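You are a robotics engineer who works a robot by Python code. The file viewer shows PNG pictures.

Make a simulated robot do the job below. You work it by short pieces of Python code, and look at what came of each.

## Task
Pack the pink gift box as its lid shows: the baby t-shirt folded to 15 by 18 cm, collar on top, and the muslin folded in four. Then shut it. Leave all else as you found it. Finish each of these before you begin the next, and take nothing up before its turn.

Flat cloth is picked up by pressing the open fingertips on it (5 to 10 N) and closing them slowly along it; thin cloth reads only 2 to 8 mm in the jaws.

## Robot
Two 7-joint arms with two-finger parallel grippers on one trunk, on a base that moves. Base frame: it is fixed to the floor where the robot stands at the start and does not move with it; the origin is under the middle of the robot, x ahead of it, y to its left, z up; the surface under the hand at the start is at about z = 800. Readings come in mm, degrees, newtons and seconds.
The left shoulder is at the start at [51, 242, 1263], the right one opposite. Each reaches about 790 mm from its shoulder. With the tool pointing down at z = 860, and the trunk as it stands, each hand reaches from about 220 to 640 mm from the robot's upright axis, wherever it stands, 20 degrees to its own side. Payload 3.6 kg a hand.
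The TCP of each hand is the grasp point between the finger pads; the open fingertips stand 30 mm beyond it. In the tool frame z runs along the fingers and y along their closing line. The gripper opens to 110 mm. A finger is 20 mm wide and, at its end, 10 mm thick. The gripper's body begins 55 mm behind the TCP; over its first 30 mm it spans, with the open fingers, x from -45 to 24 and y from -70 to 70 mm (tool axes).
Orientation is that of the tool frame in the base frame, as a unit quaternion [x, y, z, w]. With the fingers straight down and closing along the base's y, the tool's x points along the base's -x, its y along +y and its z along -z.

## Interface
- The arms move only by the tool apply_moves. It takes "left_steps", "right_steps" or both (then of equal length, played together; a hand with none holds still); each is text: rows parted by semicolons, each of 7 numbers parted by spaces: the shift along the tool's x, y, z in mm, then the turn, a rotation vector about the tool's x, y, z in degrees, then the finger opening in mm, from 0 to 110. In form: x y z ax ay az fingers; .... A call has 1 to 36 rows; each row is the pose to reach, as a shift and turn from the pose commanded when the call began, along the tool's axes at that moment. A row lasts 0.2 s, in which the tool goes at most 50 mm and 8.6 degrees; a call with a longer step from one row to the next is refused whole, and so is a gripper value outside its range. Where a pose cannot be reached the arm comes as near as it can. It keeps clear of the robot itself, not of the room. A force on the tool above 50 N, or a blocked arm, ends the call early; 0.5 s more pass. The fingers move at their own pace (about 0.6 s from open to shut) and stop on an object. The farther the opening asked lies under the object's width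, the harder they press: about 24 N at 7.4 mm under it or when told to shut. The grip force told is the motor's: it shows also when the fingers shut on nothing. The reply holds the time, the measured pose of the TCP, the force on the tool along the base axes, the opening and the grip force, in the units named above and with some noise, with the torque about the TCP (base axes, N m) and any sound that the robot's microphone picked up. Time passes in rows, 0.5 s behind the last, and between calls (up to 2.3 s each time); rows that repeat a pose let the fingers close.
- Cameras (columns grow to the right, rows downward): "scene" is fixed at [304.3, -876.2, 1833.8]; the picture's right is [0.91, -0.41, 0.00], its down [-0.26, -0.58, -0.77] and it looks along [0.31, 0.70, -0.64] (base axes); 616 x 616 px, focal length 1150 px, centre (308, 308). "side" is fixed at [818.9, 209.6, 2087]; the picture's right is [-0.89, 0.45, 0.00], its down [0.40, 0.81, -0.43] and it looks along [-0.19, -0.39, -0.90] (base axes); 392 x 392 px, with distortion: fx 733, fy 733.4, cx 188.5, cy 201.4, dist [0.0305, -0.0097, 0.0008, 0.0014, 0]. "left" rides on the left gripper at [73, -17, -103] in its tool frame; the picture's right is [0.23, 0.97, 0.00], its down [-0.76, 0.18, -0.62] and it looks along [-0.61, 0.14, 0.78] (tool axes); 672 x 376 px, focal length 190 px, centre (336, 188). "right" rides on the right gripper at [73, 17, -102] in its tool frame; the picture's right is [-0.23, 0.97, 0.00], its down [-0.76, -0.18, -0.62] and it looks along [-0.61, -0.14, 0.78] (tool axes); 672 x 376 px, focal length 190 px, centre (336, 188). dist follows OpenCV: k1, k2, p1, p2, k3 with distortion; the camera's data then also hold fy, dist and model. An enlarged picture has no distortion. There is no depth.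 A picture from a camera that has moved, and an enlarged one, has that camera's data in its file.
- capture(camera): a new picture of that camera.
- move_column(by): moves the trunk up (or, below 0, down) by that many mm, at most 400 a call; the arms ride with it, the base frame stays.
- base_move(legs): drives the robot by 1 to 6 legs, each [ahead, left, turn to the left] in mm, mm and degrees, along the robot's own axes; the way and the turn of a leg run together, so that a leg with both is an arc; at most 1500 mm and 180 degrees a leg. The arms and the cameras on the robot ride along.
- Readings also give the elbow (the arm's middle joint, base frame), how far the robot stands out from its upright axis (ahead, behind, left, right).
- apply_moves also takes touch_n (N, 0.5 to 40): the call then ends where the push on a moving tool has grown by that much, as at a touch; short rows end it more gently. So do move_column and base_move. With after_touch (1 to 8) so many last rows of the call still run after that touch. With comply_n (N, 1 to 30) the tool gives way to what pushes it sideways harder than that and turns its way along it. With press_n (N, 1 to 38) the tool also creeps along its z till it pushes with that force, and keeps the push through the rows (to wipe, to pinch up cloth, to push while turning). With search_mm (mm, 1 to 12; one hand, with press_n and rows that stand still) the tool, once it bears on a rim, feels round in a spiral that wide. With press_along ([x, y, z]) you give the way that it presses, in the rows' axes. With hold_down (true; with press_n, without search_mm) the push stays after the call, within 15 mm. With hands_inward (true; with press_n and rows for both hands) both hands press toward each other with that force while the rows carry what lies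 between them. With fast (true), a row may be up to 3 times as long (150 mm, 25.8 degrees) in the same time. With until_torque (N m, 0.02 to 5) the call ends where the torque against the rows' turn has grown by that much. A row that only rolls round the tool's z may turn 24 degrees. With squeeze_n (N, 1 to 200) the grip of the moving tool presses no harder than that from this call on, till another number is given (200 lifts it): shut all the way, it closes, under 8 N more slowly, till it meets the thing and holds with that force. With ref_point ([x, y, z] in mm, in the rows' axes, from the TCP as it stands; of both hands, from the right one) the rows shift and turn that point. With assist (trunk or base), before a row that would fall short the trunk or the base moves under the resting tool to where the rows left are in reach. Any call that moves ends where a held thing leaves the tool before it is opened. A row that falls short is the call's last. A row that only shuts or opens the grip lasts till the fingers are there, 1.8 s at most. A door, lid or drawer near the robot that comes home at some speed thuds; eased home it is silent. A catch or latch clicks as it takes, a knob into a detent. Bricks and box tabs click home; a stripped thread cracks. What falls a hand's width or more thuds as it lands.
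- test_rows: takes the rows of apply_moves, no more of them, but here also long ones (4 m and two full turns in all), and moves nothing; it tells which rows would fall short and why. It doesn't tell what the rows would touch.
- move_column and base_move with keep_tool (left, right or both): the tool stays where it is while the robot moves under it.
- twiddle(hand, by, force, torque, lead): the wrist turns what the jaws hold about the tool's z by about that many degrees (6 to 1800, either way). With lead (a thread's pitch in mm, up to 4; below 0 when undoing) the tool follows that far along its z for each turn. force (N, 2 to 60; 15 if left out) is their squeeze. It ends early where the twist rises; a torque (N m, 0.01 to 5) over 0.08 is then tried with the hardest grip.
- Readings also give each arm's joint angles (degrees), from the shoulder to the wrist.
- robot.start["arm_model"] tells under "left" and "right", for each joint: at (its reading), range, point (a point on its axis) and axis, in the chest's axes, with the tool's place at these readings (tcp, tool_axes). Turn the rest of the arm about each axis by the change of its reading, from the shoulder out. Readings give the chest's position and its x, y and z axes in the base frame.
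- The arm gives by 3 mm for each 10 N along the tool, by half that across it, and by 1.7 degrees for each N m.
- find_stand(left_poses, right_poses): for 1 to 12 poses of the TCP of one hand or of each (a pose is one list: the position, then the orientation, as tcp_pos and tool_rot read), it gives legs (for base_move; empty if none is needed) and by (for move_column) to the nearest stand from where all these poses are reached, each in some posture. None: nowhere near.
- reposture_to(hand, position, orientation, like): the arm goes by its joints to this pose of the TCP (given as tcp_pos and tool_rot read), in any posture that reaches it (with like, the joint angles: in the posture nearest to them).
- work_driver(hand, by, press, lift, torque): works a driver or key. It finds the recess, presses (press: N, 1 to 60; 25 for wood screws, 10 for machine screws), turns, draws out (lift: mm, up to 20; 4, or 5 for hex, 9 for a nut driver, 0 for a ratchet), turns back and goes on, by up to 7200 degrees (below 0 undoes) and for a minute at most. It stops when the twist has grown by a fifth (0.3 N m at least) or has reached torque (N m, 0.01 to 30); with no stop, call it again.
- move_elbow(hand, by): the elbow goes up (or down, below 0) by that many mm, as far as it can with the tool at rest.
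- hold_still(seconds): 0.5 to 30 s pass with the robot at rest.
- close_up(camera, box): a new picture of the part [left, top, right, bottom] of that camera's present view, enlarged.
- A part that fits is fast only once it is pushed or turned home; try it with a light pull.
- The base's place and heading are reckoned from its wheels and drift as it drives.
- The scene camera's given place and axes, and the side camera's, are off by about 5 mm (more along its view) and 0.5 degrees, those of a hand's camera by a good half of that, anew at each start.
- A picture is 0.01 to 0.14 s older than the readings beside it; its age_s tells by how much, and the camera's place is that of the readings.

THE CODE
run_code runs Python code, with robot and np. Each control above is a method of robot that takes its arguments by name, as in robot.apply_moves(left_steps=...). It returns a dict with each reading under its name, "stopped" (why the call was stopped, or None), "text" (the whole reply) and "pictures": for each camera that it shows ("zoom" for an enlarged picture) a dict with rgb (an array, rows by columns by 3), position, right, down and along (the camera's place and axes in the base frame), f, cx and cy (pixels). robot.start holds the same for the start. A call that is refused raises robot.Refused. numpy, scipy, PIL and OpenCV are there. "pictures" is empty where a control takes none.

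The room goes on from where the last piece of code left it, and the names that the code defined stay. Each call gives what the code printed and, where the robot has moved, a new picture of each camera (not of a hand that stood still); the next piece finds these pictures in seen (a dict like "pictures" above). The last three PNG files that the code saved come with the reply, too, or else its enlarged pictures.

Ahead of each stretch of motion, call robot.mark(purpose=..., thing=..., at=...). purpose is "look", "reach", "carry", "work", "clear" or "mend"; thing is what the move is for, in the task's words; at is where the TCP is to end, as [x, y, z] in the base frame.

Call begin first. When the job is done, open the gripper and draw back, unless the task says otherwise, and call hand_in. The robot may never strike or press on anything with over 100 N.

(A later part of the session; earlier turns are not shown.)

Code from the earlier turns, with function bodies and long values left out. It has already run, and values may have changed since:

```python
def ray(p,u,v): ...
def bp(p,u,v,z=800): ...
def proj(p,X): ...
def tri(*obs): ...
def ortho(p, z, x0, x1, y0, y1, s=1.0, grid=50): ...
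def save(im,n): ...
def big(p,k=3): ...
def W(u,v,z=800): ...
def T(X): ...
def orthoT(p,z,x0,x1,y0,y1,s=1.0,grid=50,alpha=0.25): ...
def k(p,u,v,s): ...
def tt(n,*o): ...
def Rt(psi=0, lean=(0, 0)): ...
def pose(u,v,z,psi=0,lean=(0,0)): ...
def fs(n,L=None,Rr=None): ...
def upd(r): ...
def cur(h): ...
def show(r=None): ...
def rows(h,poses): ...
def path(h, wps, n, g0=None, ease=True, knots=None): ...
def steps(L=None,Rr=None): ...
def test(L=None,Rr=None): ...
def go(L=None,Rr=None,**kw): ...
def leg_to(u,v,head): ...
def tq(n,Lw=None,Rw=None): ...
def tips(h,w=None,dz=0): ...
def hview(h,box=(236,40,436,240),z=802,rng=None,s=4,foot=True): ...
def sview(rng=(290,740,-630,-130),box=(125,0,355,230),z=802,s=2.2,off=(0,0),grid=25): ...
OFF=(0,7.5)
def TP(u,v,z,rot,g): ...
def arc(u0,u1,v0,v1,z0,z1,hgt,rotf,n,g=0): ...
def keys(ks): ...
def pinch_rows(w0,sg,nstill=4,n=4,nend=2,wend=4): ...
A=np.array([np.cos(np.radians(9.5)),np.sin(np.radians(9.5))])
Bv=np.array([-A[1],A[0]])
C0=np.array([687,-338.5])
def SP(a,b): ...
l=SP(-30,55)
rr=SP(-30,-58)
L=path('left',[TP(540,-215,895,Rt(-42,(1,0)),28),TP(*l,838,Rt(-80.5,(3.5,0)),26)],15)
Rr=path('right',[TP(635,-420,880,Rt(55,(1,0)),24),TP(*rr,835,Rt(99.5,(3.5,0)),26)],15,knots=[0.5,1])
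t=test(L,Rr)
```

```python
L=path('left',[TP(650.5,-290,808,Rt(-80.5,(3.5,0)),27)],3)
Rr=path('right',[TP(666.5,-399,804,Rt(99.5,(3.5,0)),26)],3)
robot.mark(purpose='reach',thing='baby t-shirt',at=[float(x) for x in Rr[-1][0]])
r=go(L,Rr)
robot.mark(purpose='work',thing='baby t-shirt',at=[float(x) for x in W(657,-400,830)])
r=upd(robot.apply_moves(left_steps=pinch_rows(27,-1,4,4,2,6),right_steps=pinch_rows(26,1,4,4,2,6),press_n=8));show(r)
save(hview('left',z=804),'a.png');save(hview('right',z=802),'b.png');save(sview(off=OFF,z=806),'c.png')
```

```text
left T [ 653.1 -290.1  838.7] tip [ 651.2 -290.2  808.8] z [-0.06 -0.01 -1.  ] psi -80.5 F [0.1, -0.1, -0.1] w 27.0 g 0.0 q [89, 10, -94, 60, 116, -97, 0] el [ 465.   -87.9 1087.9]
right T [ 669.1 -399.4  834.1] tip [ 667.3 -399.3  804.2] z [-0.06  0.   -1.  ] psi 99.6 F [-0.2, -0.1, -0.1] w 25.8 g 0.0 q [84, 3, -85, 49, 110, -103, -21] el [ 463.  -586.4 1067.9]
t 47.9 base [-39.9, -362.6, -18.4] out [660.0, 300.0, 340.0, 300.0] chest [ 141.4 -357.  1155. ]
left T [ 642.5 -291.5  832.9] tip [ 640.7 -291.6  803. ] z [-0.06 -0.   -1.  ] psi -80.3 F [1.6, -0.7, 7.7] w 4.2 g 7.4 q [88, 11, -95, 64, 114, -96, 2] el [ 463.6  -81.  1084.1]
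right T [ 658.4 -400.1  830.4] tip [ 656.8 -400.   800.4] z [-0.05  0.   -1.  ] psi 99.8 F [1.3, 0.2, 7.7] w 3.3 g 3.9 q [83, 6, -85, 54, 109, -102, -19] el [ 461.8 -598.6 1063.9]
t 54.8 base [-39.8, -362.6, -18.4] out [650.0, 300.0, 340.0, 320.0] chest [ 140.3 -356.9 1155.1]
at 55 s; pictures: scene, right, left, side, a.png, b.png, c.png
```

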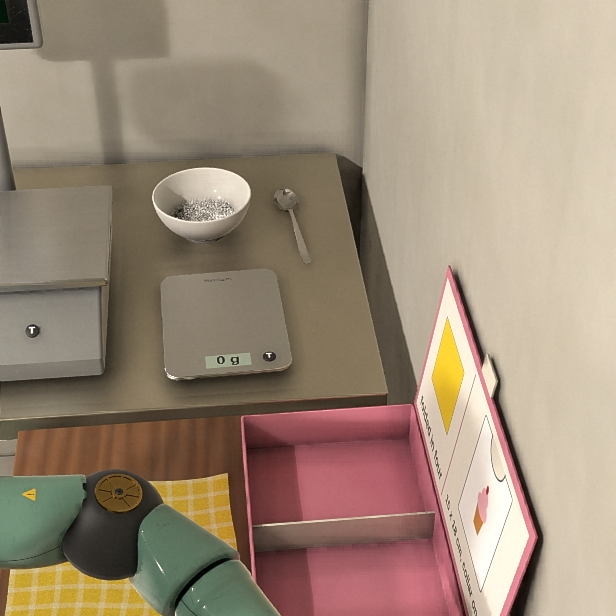

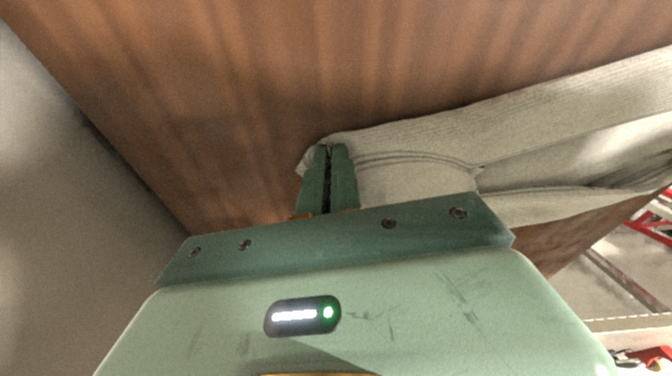

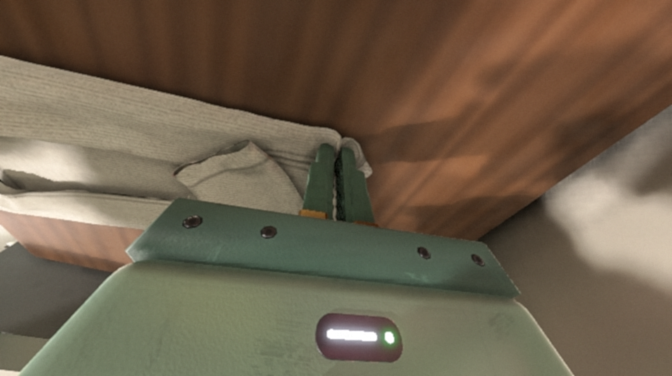

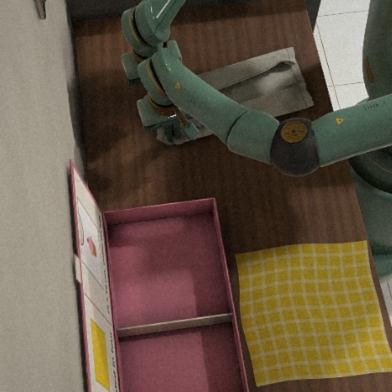

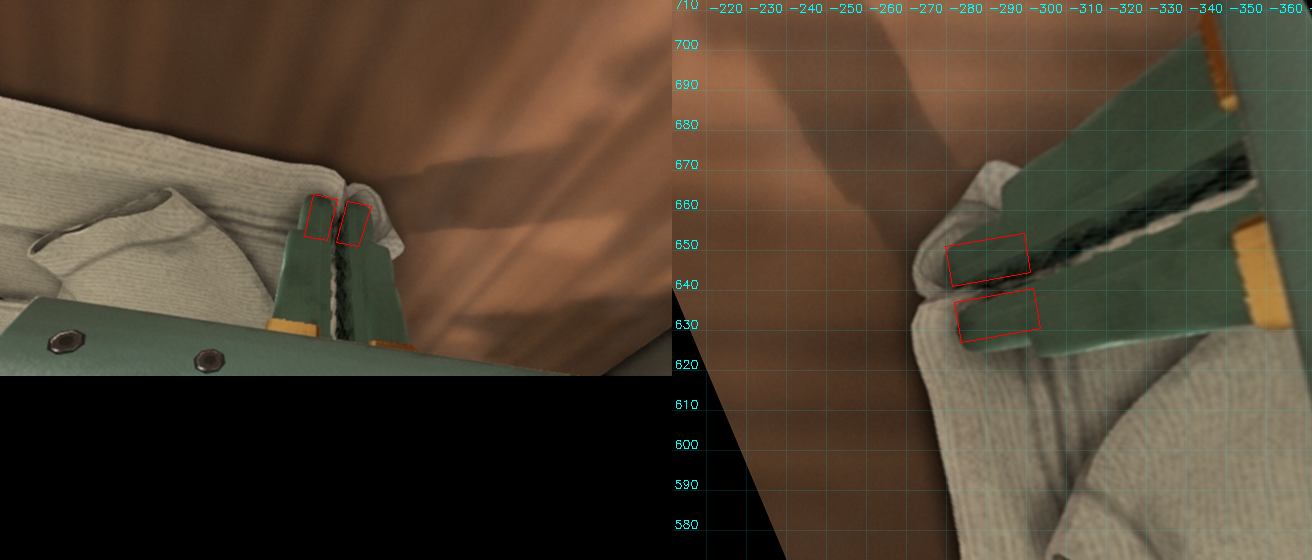

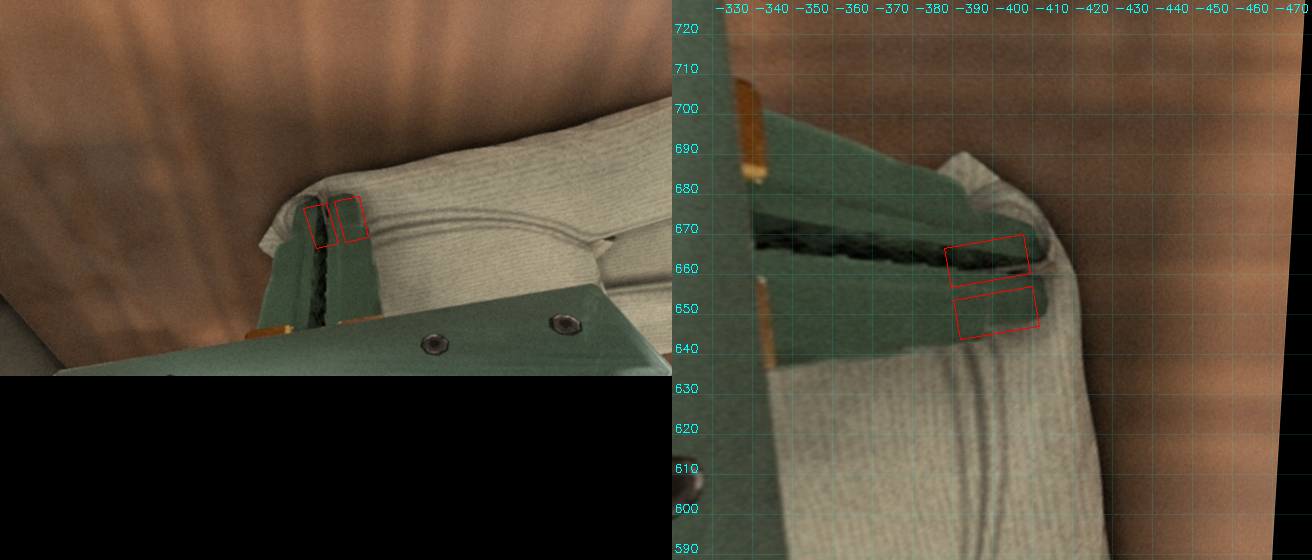

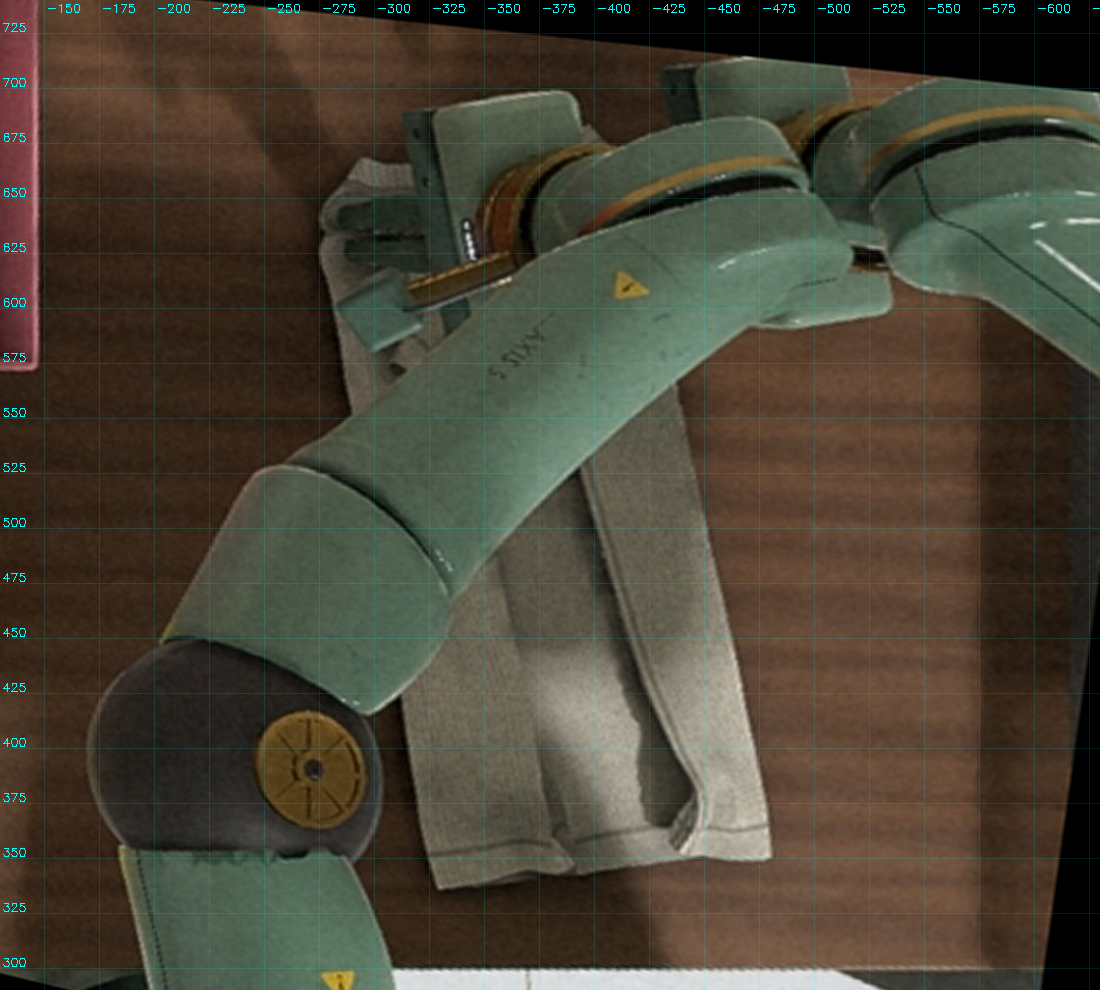

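```python
def arch(p0,p1,z0,z1,H,rotf,n,g=0,pw=1.0):
    out=[];p0=np.array(p0,float);p1=np.array(p1,float)
    for i in range(1,n+1):
        t=i/n;s=0.35*t+0.65*(0.5-0.5*np.cos(np.pi*t))
        p=p0+(p1-p0)*s
        out.append(TP(p[0],p[1],z0+(z1-z0)*s+H*max(np.sin(np.pi*s),0)**pw,rotf(s),g))
    return out
L=arch((640.7,-291.6),(364,-340),805,826,118,lambda s:Rt(-80.5,(3.5-3.5*s,0)),18,pw=0.9)
Rr=arch((656.8,-400),(380,-448.5),802.5,823,118,lambda s:Rt(99.5,(3.5-3.5*s,0)),18,pw=0.9)
t=test(L,Rr)
if 'every row' in t['text']:
    robot.mark(purpose='work',thing='baby t-shirt',at=[float(x) for x in Rr[-1][0]])
    r=go(L,Rr)
    save(hview('left',box=(186,20,536,240),z=815,rng=(290,560,-480,-280),s=2.5),'a.png');save(hview('right',box=(136,20,486,240),z=812,rng=(290,560,-500,-300),s=2.5),'b.png');save(sview(off=OFF,z=810),'c.png')
```

```text
TEST: every row is in reach
left T [ 363.5 -339.3  852.5] tip [ 363.4 -339.3  822.5] z [-0.  0. -1.] psi -80.6 F [0.5, -0.7, 0.5] w 3.9 g 6.1 q [96, 11, -110, 126, 101, -91, 64] el [ 468.9  -80.4 1120. ]
right T [ 379.8 -447.9  849.8] tip [ 379.6 -447.9  819.8] z [-0.01  0.   -1.  ] psi 99.2 F [0.1, 0.1, 0.3] w 2.7 g 3.2 q [85, 30, -101, 134, 100, -104, 39] el [ 433.5 -731.4 1072.2]
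t 58.8 base [-39.8, -362.6, -18.4] out [460.0, 300.0, 350.0, 440.0] chest [ 141.3 -356.8 1155.5]
at 60 s; pictures: scene, right, left, side, a.png, b.png, c.png
```

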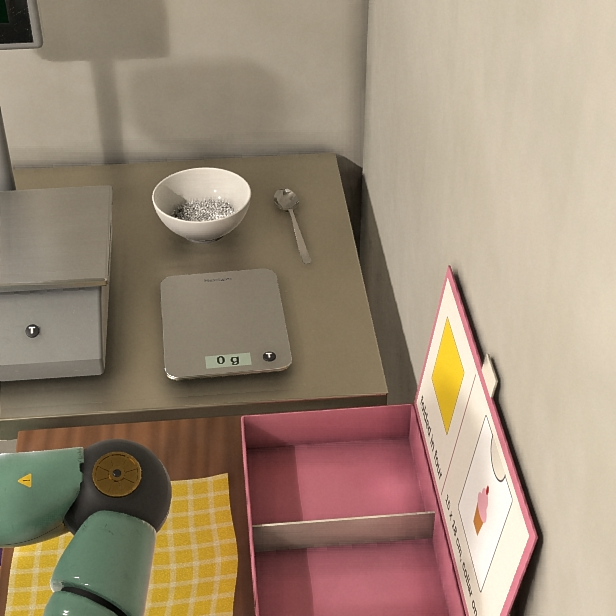

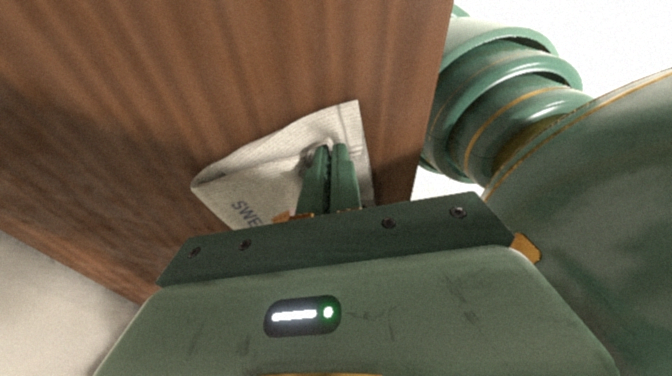

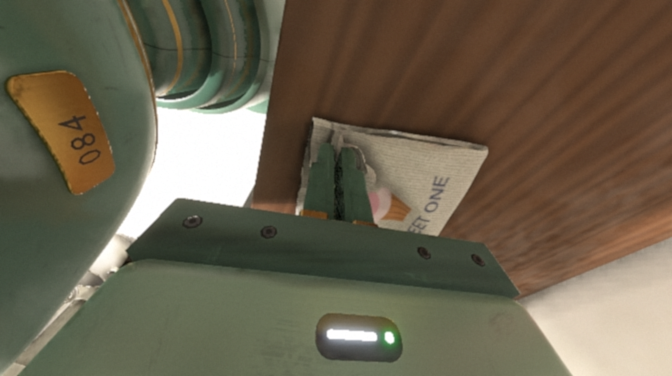

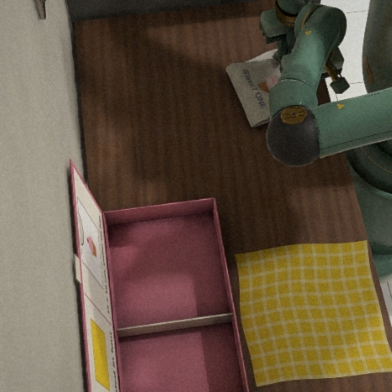

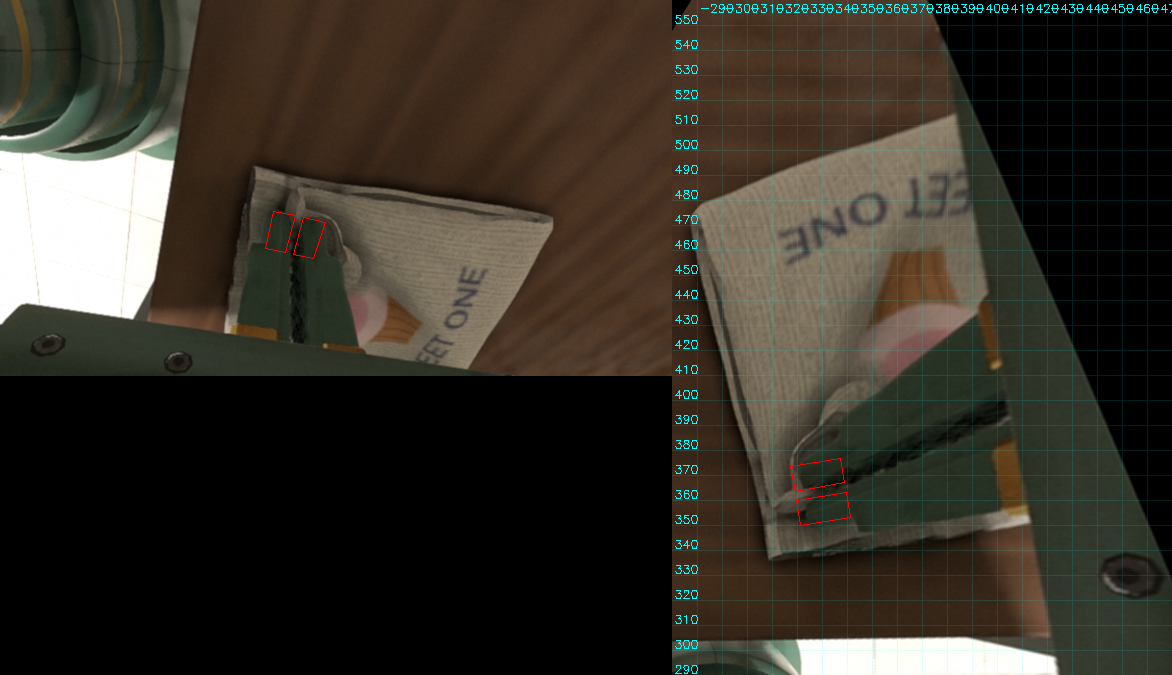

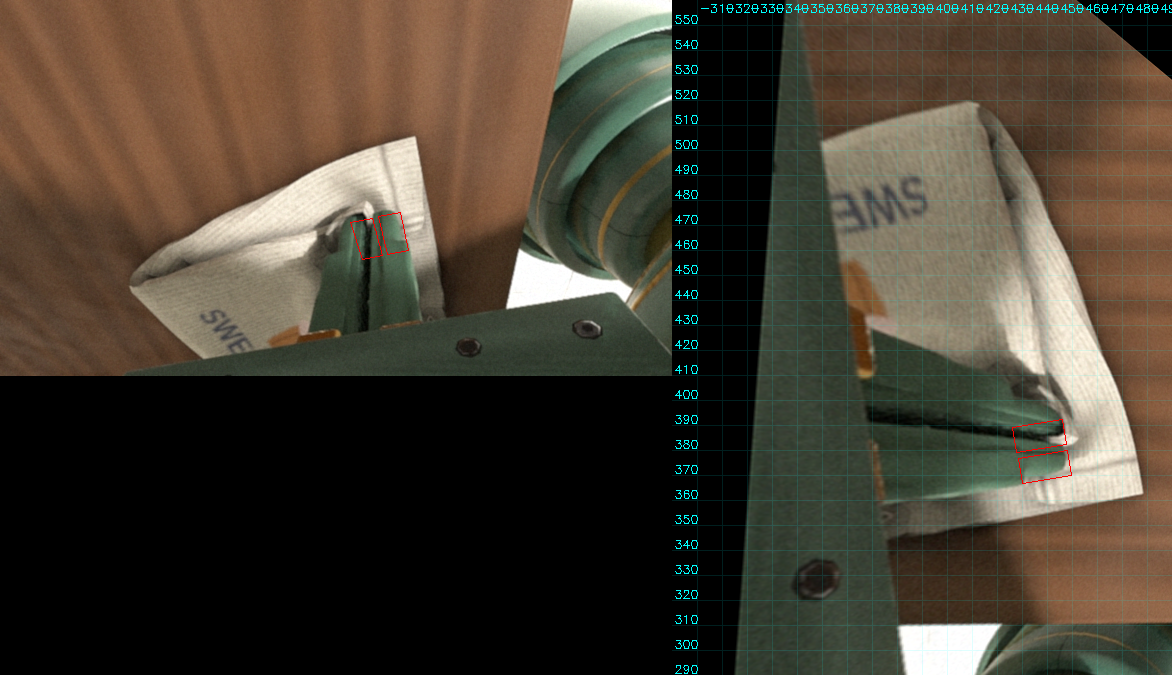

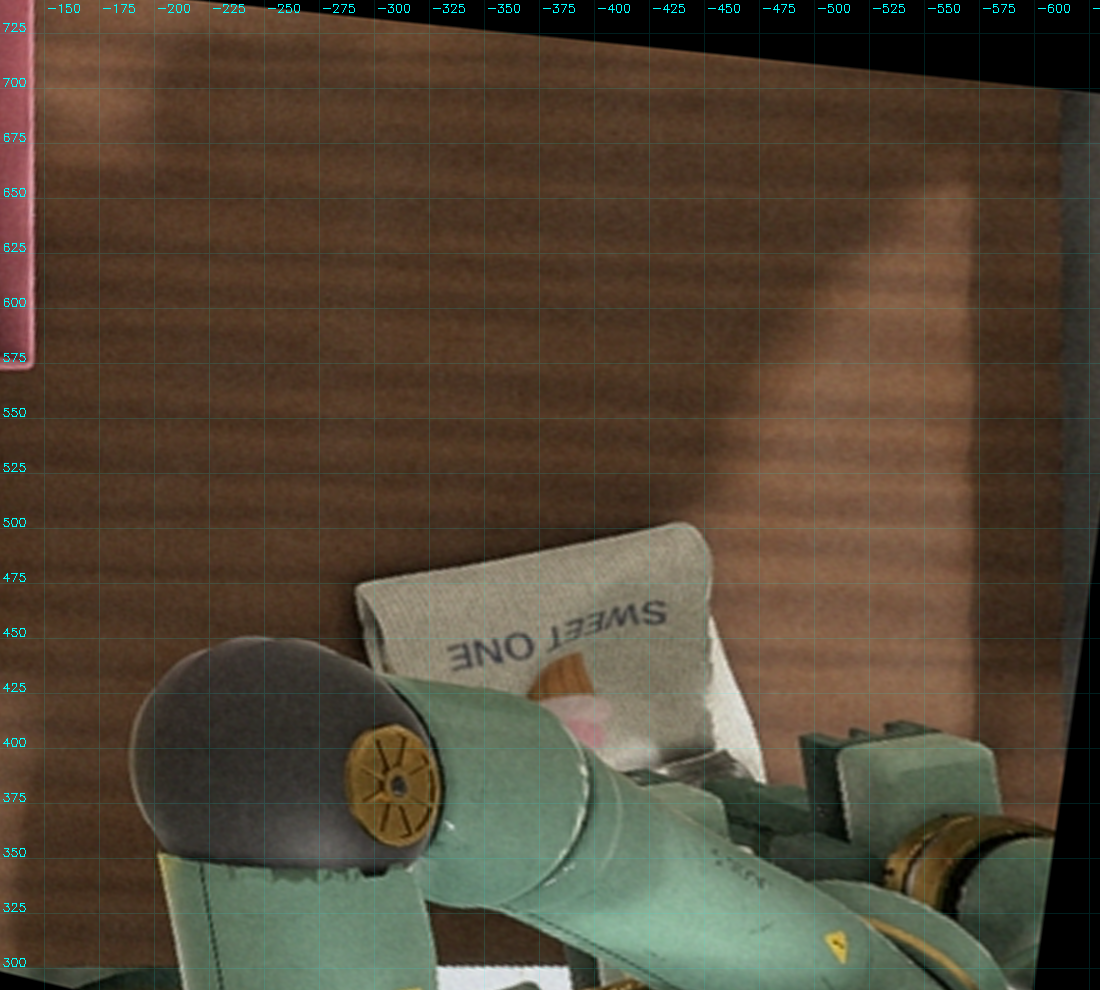

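```python
L=keys([(0,363.4,-339.3,822.5,-80.5,0,0,0),(2,357,-345,822,-80.5,0,0,0),(1,364,-344,827,-80.5,2,0,20),(3,388,-340,842,-80.5,6,0,50)])
Rr=keys([(0,379.6,-448,820,99.5,0,0,0),(2,374,-456,819,99.5,0,0,0),(1,381,-455,824,99.5,2,0,20),(3,405,-451,839,99.5,6,0,50)])
t=test(L,Rr)
if 'every row' in t['text']:
    robot.mark(purpose='work',thing='baby t-shirt',at=[float(x) for x in Rr[-1][0]])
    r=go(L,Rr)
    zl=robot.close_up(camera='left',box=[250,70,500,220])['pictures']['zoom']
    zr=robot.close_up(camera='right',box=[170,70,420,220])['pictures']['zoom']
    zs=robot.close_up(camera='side',box=[215,35,325,145])['pictures']['zoom']
    save(big(zl,2),'a.png');save(big(zr,2),'b.png');save(big(zs,2),'c.png')
```

```text
TEST: every row is in reach
left T [ 390.2 -340.1  870.9] tip [ 387.1 -340.   841.1] z [-0.1   0.   -0.99] psi -80.7 F [0.0, -0.1, -0.1] w 50.4 g 0.2 q [97, 14, -105, 121, 112, -91, 53] el [ 467.6  -65.1 1126.1]
right T [ 407.8 -451.2  869.5] tip [ 404.8 -451.3  839.6] z [-0.1 -0.  -1. ] psi 99.7 F [0.1, 0.0, -0.1] w 49.8 g 0.1 q [88, 32, -98, 128, 111, -102, 29] el [ 434.9 -739.2 1090. ]
t 62.9 base [-39.9, -362.6, -18.4] out [460.0, 300.0, 360.0, 450.0] chest [ 141.5 -356.8 1154. ]
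at 63 s; pictures: scene, right, left, side, a.png, b.png, c.png
```

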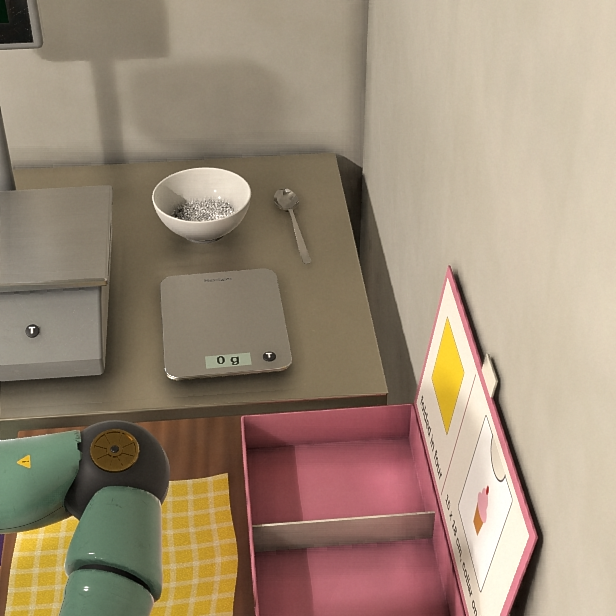

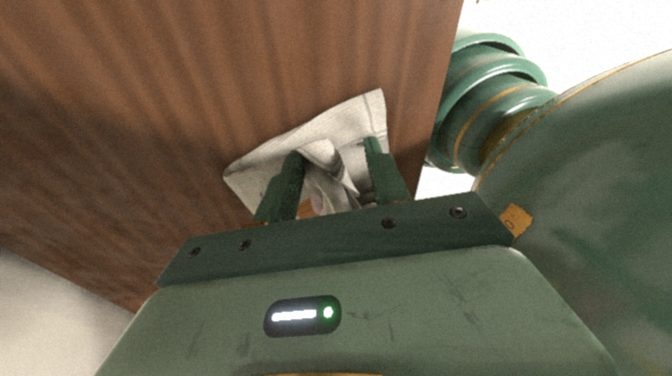

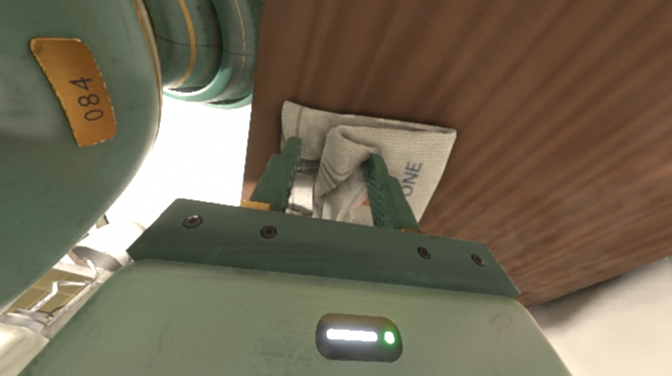

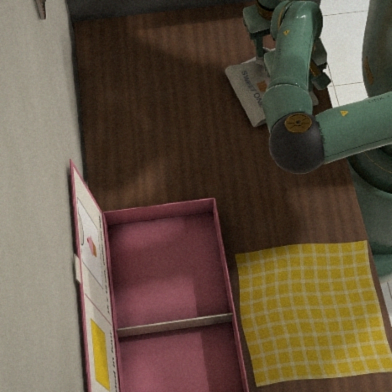

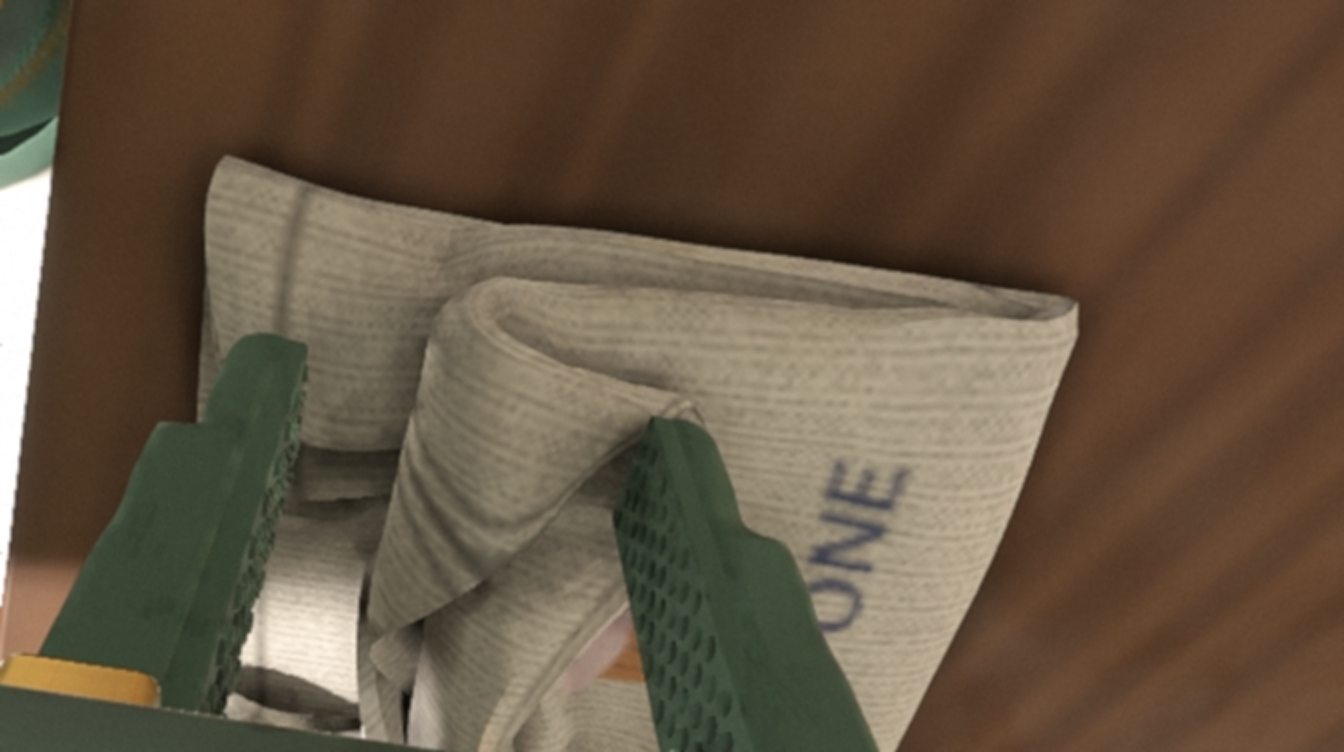

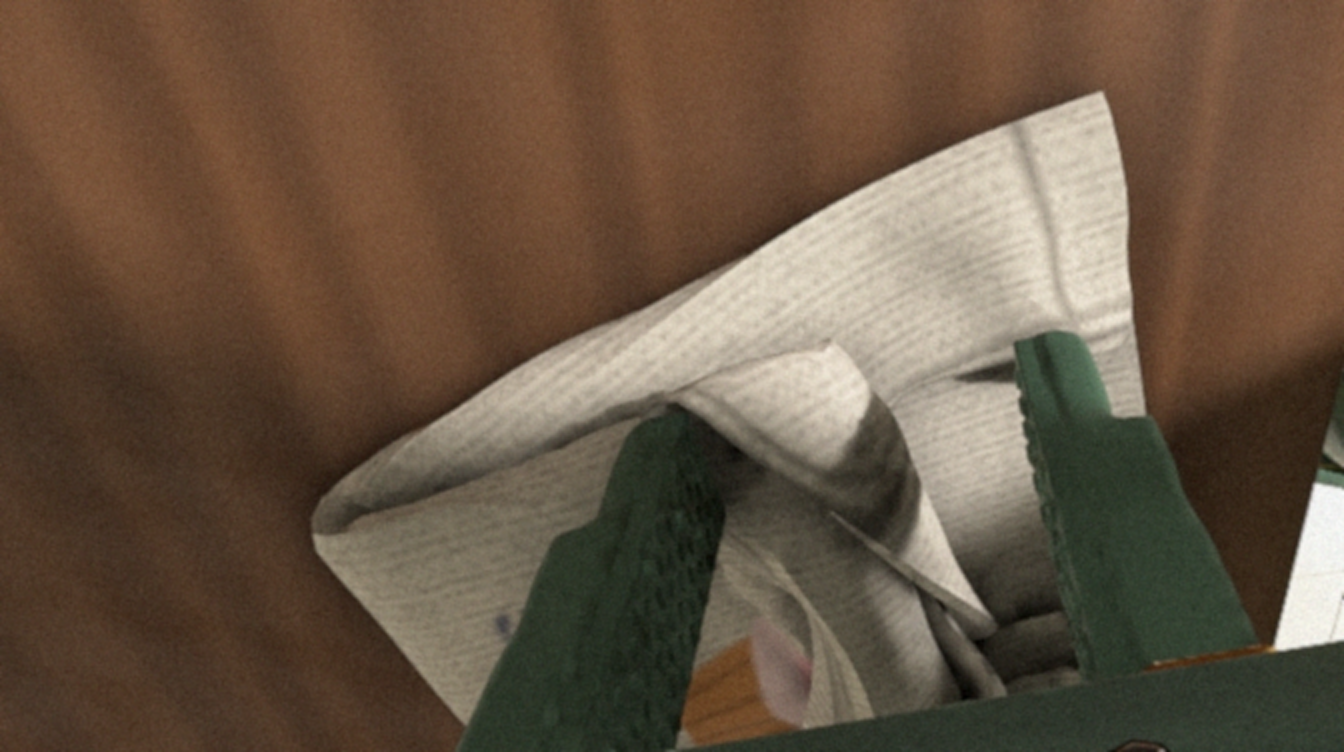

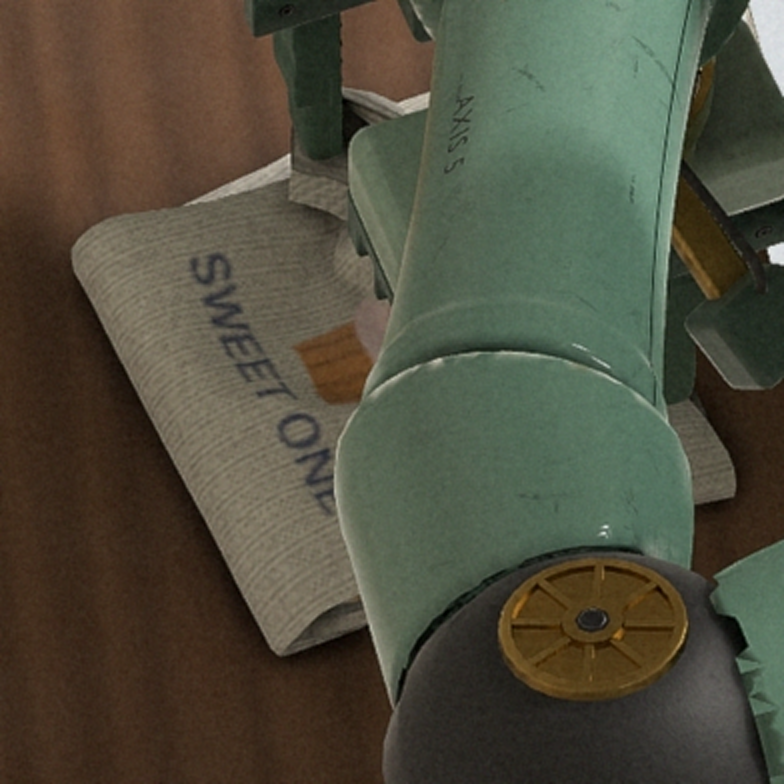

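```python
zs2=dict(zs);zs2['position']=np.array(zs['position'])+W(OFF[0],OFF[1],0)
tt('fold left corner',k(zl,1076,310,2),k(zs2,283,655,2))
tt('fold right corner',k(zr,315,530,2),k(zs2,75,250,2))
tt('O centre',k(zl,836,608,2),k(zs2,298,432,2))
tt('hem left corner',k(zl,226,156,2),k(zs2,735,497,2))
tt('cone corner R',k(zr,682,682,2),k(zs2,293,344,2))
tt('S',k(zr,503,625,2),k(zs2,208,270,2))
tt('shoulder R',k(zr,672,398,2),k(zs2,290,150,2))
tt('bend R',k(zr,830,343,2),k(zs2,395,108,2))
for z in (825,835,845):
    print(z,'shoulderL',T(bp(*k(zl,690,402,2),z)),'bendL',T(bp(*k(zl,470,290,2),z)),'shoulderR',T(bp(*k(zr,672,398,2),z)),'bendR',T(bp(*k(zr,830,343,2),z)))
save(orthoT(zl,828,300,520,-460,-280,4,10,0.12),'a.png');save(orthoT(zr,826,300,520,-510,-330,4,10,0.12),'b.png')
```

```text
fold left corner [ 469.  -288.6  815.3] [0.7, 0.7]
fold right corner [ 506.  -432.7  818.2] [1.3, 1.3]
O centre [ 456.  -344.3  840.3] [0.9, 0.9]
hem left corner [ 330.8 -324.6  811.3] [1.7, 1.7]
cone corner R [ 448.4 -388.3  821. ] [0.4, 0.4]
S [ 473.  -413.7  828.8] [3.8, 3.8]
shoulder R [ 437.4 -454.7  823.7] [0.4, 0.4]
bend R [ 407.6 -462.7  827.8] [3.2, 3.2]
825 shoulderL [ 418.6 -326.   825. ] bendL [ 377.4 -323.9  825. ] shoulderR [ 437.6 -455.4  825. ] bendR [ 410.7 -462.2  825. ]
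835 shoulderL [ 415.6 -322.4  835. ] bendL [ 377.1 -320.4  835. ] shoulderR [ 435.9 -460.2  835. ] bendR [ 410.9 -466.6  835. ]
845 shoulderL [ 412.5 -318.7  845. ] bendL [ 376.7 -316.9  845. ] shoulderR [ 434.3 -465.1  845. ] bendR [ 411.1 -471.   845. ]
at 63 s; pictures: a.png, b.png
```

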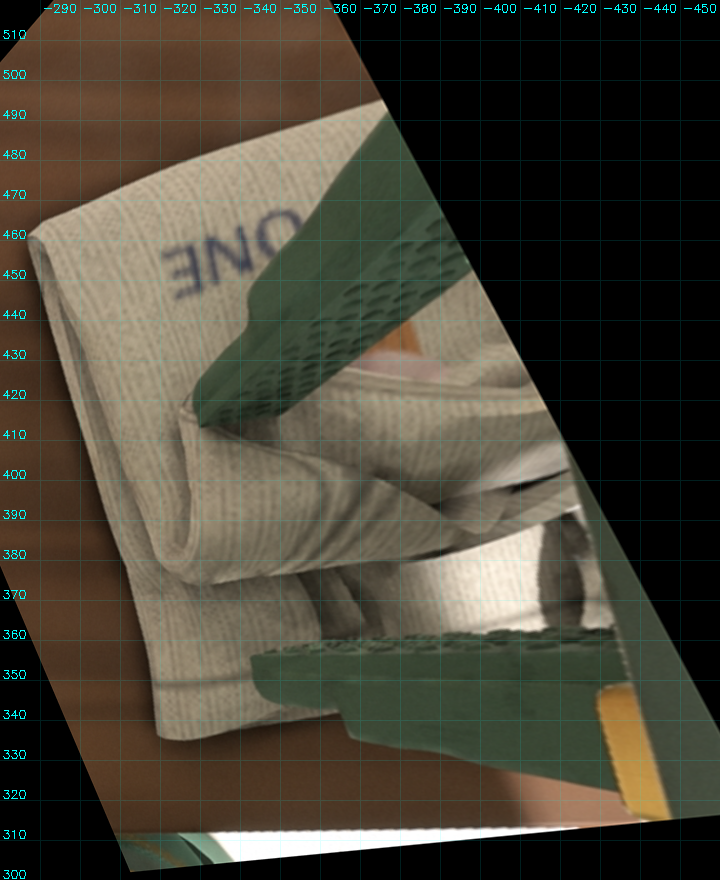

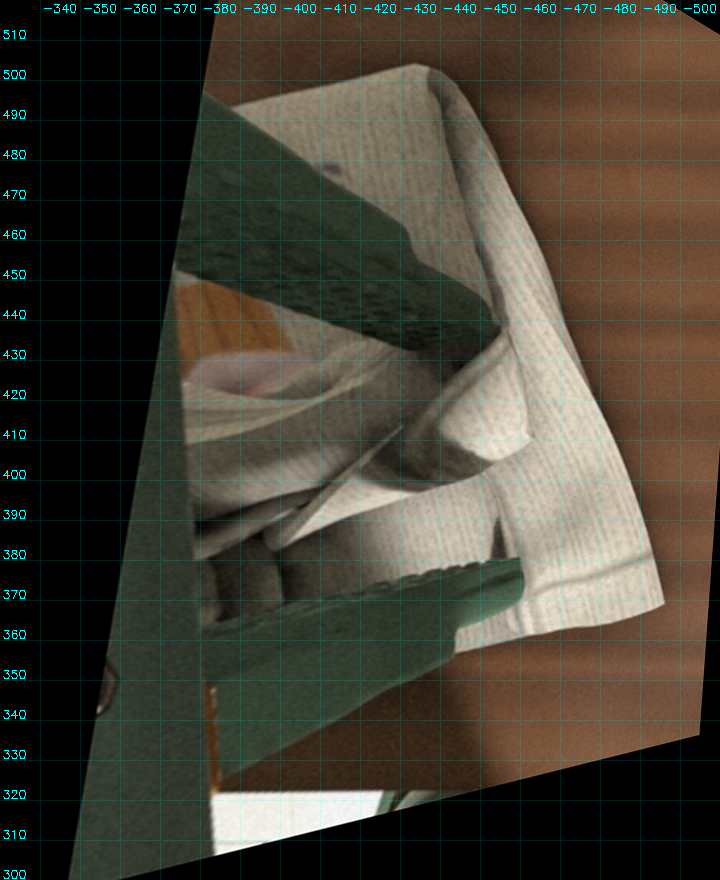

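```python
def keysF(ks,side):
    # as keys, but the point is the inner edge of the finger that lies toward 'side' (a vector in u,v)
    out=[];sv=W(side[0],side[1],0)
    for p,q,g in keys(ks):
        y=q.as_matrix()[:,1];y=y*np.sign(y@sv)
        out.append((p-y*g/2,q,g))
    return out
for lend in (10,14,18):
    L=keysF([(0,411.5,-336,838.5,-80.5,6,0,50),(1,416,-335,850,-80.5,7,0,54),(2,443,-331,848,-80.5,11,0,72),(2,443,-331,820,-80.5,11,0,72),(7,370,-344,818,-80.5,12,0,35),(4,322,-353,815,-80.5,lend,0,10),(3,345,-345,865,-80.5,lend,0,20)],A)
    Rr=keysF([(0,429.3,-447,837,99.5,6,0,50),(1,434,-445,848,99.5,7,0,54),(2,462,-434,846,99.5,11,0,72),(2,462,-434,817,99.5,11,0,72),(7,389,-447,815,99.5,12,0,35),(4,341,-456,812,99.5,lend,0,10),(3,365,-460,862,99.5,lend,0,20)],A)
    t=test(L,Rr)
    if 'every row' in t['text']: break
if 'every row' in t['text']:
    print(lend)
    robot.mark(purpose='work',thing='baby t-shirt',at=[float(x) for x in Rr[-1][0]])
    r=go(L,Rr)
    zl=robot.close_up(camera='left',box=[250,70,500,220])['pictures']['zoom']
    zr=robot.close_up(camera='right',box=[170,70,420,220])['pictures']['zoom']
    save(big(zl,2),'a.png');save(big(zr,2),'b.png');save(sview(off=OFF,z=815),'c.png')
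```

```text
TEST: every row is in reach
10
left T [ 340.9 -345.9  896.1] tip [ 335.6 -346.   866.6] z [-0.18 -0.   -0.98] psi -80.8 F [0.4, -0.2, -0.2] w 20.1 g 0.0 q [100, 12, -104, 127, 117, -90, 59] el [ 470.   -78.8 1141. ]
right T [ 360.4 -461.4  892.8] tip [ 355.1 -461.6  863.3] z [-0.18 -0.01 -0.98] psi 99.3 F [-0.2, 0.1, 0.3] w 20.1 g 0.0 q [92, 33, -98, 136, 117, -102, 35] el [ 435.  -745.5 1105.9]
t 67.3 base [-39.9, -362.6, -18.4] out [460.0, 300.0, 340.0, 460.0] chest [ 141.  -356.8 1155. ]
at 68 s; pictures: scene, right, left, side, a.png, b.png, c.png
```

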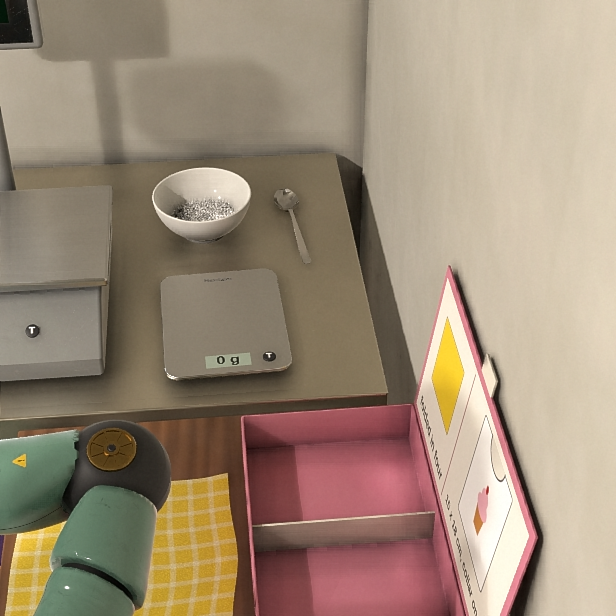

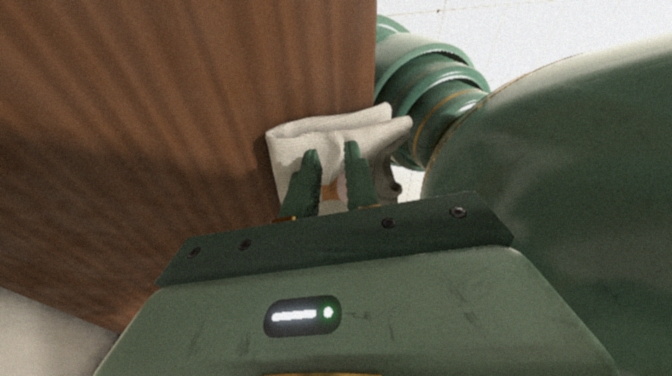

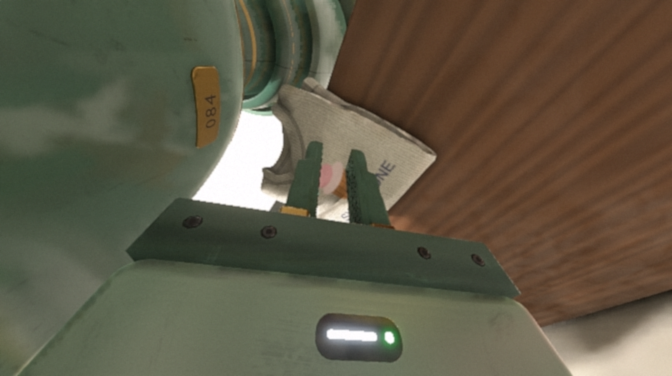

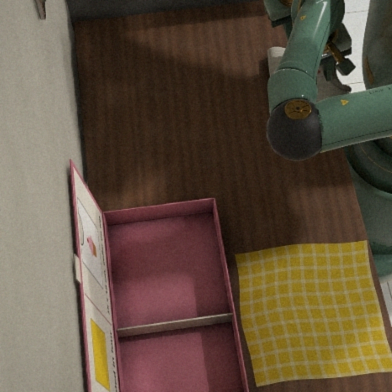

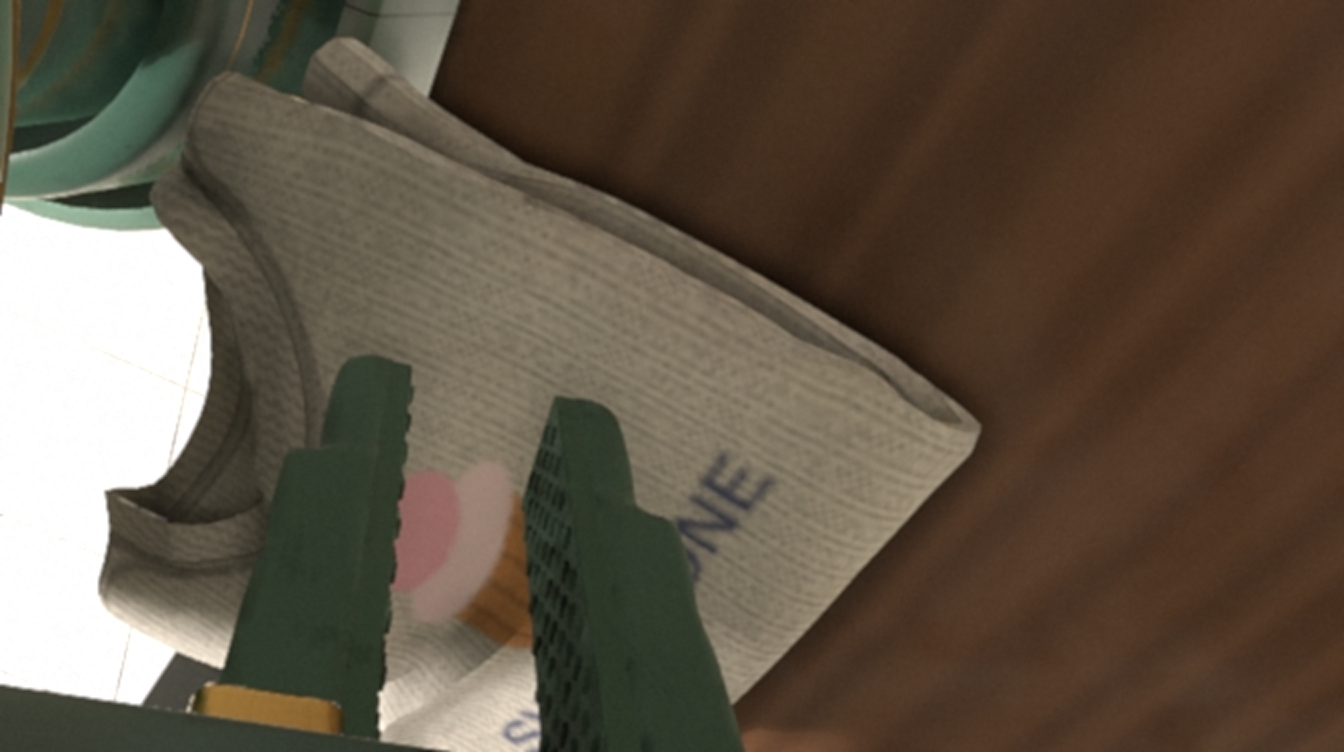

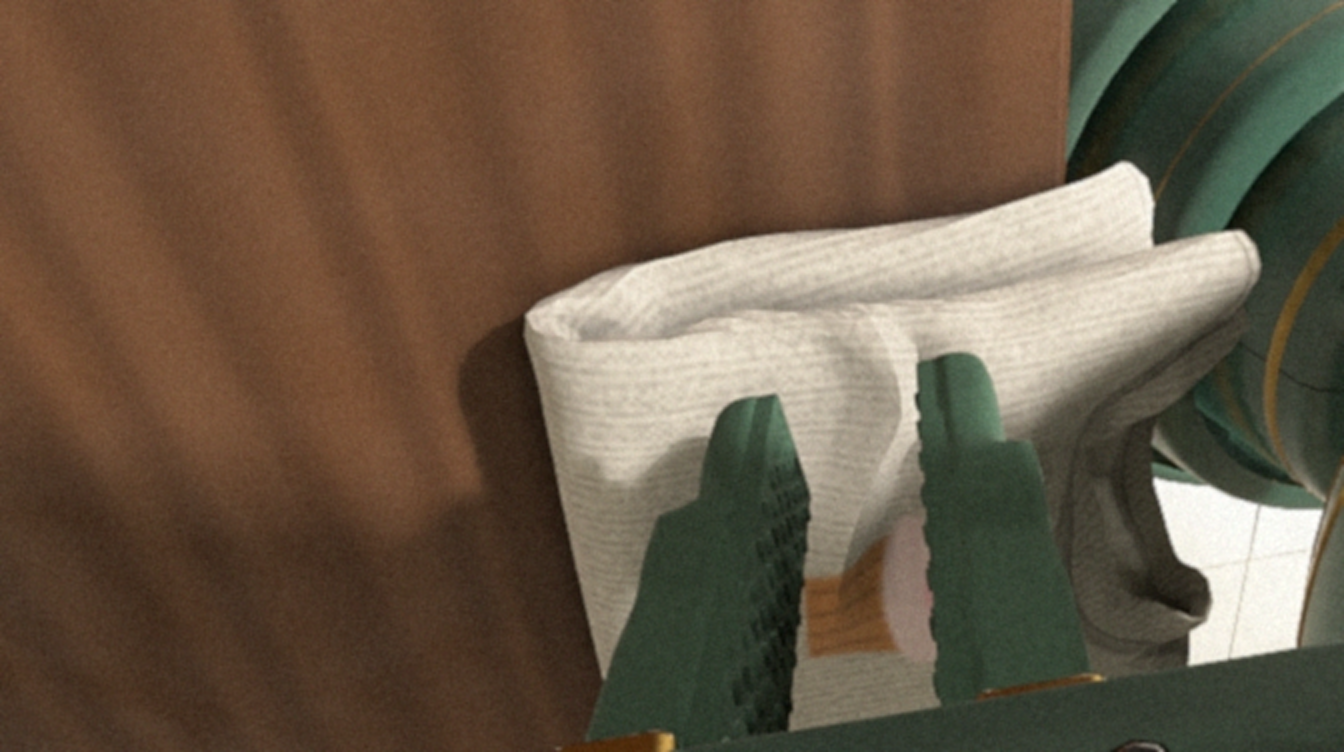

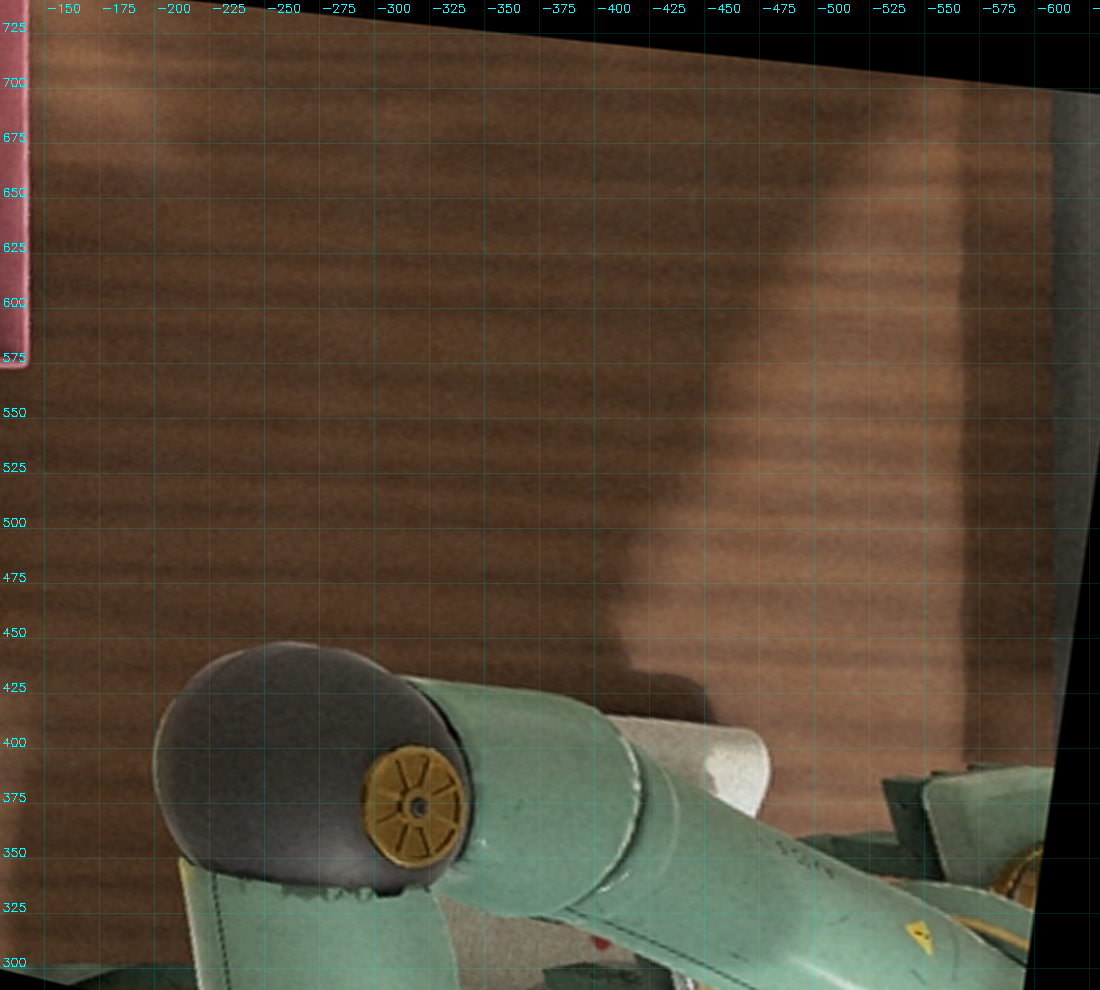

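```python
save(orthoT(zl,818,220,460,-510,-300,4,10,0.12),'a.png');save(orthoT(zr,815,220,460,-530,-320,4,10,0.12),'b.png')
zs=robot.close_up(camera='side',box=[255,20,375,140])['pictures']['zoom']
save(big(zs,2),'c.png')
tt('collar tip R',k(zl,107,492,2),k(zr,1232,350,2))
tt('collar tip L',k(zl,155,205,2),k(zr,1208,580,2))
tt('cone R bottom',k(zl,515,645,2),k(zr,806,578,2))
```

```text
collar tip R [ 258.7 -437.3  800.8] [2.7, 2.7]
collar tip L [ 252.3 -363.3  794.6] [0.9, 0.9]
cone R bottom [ 367.  -411.   826.4] [1.6, 1.6]
at 68 s; pictures: a.png, b.png, c.png
```

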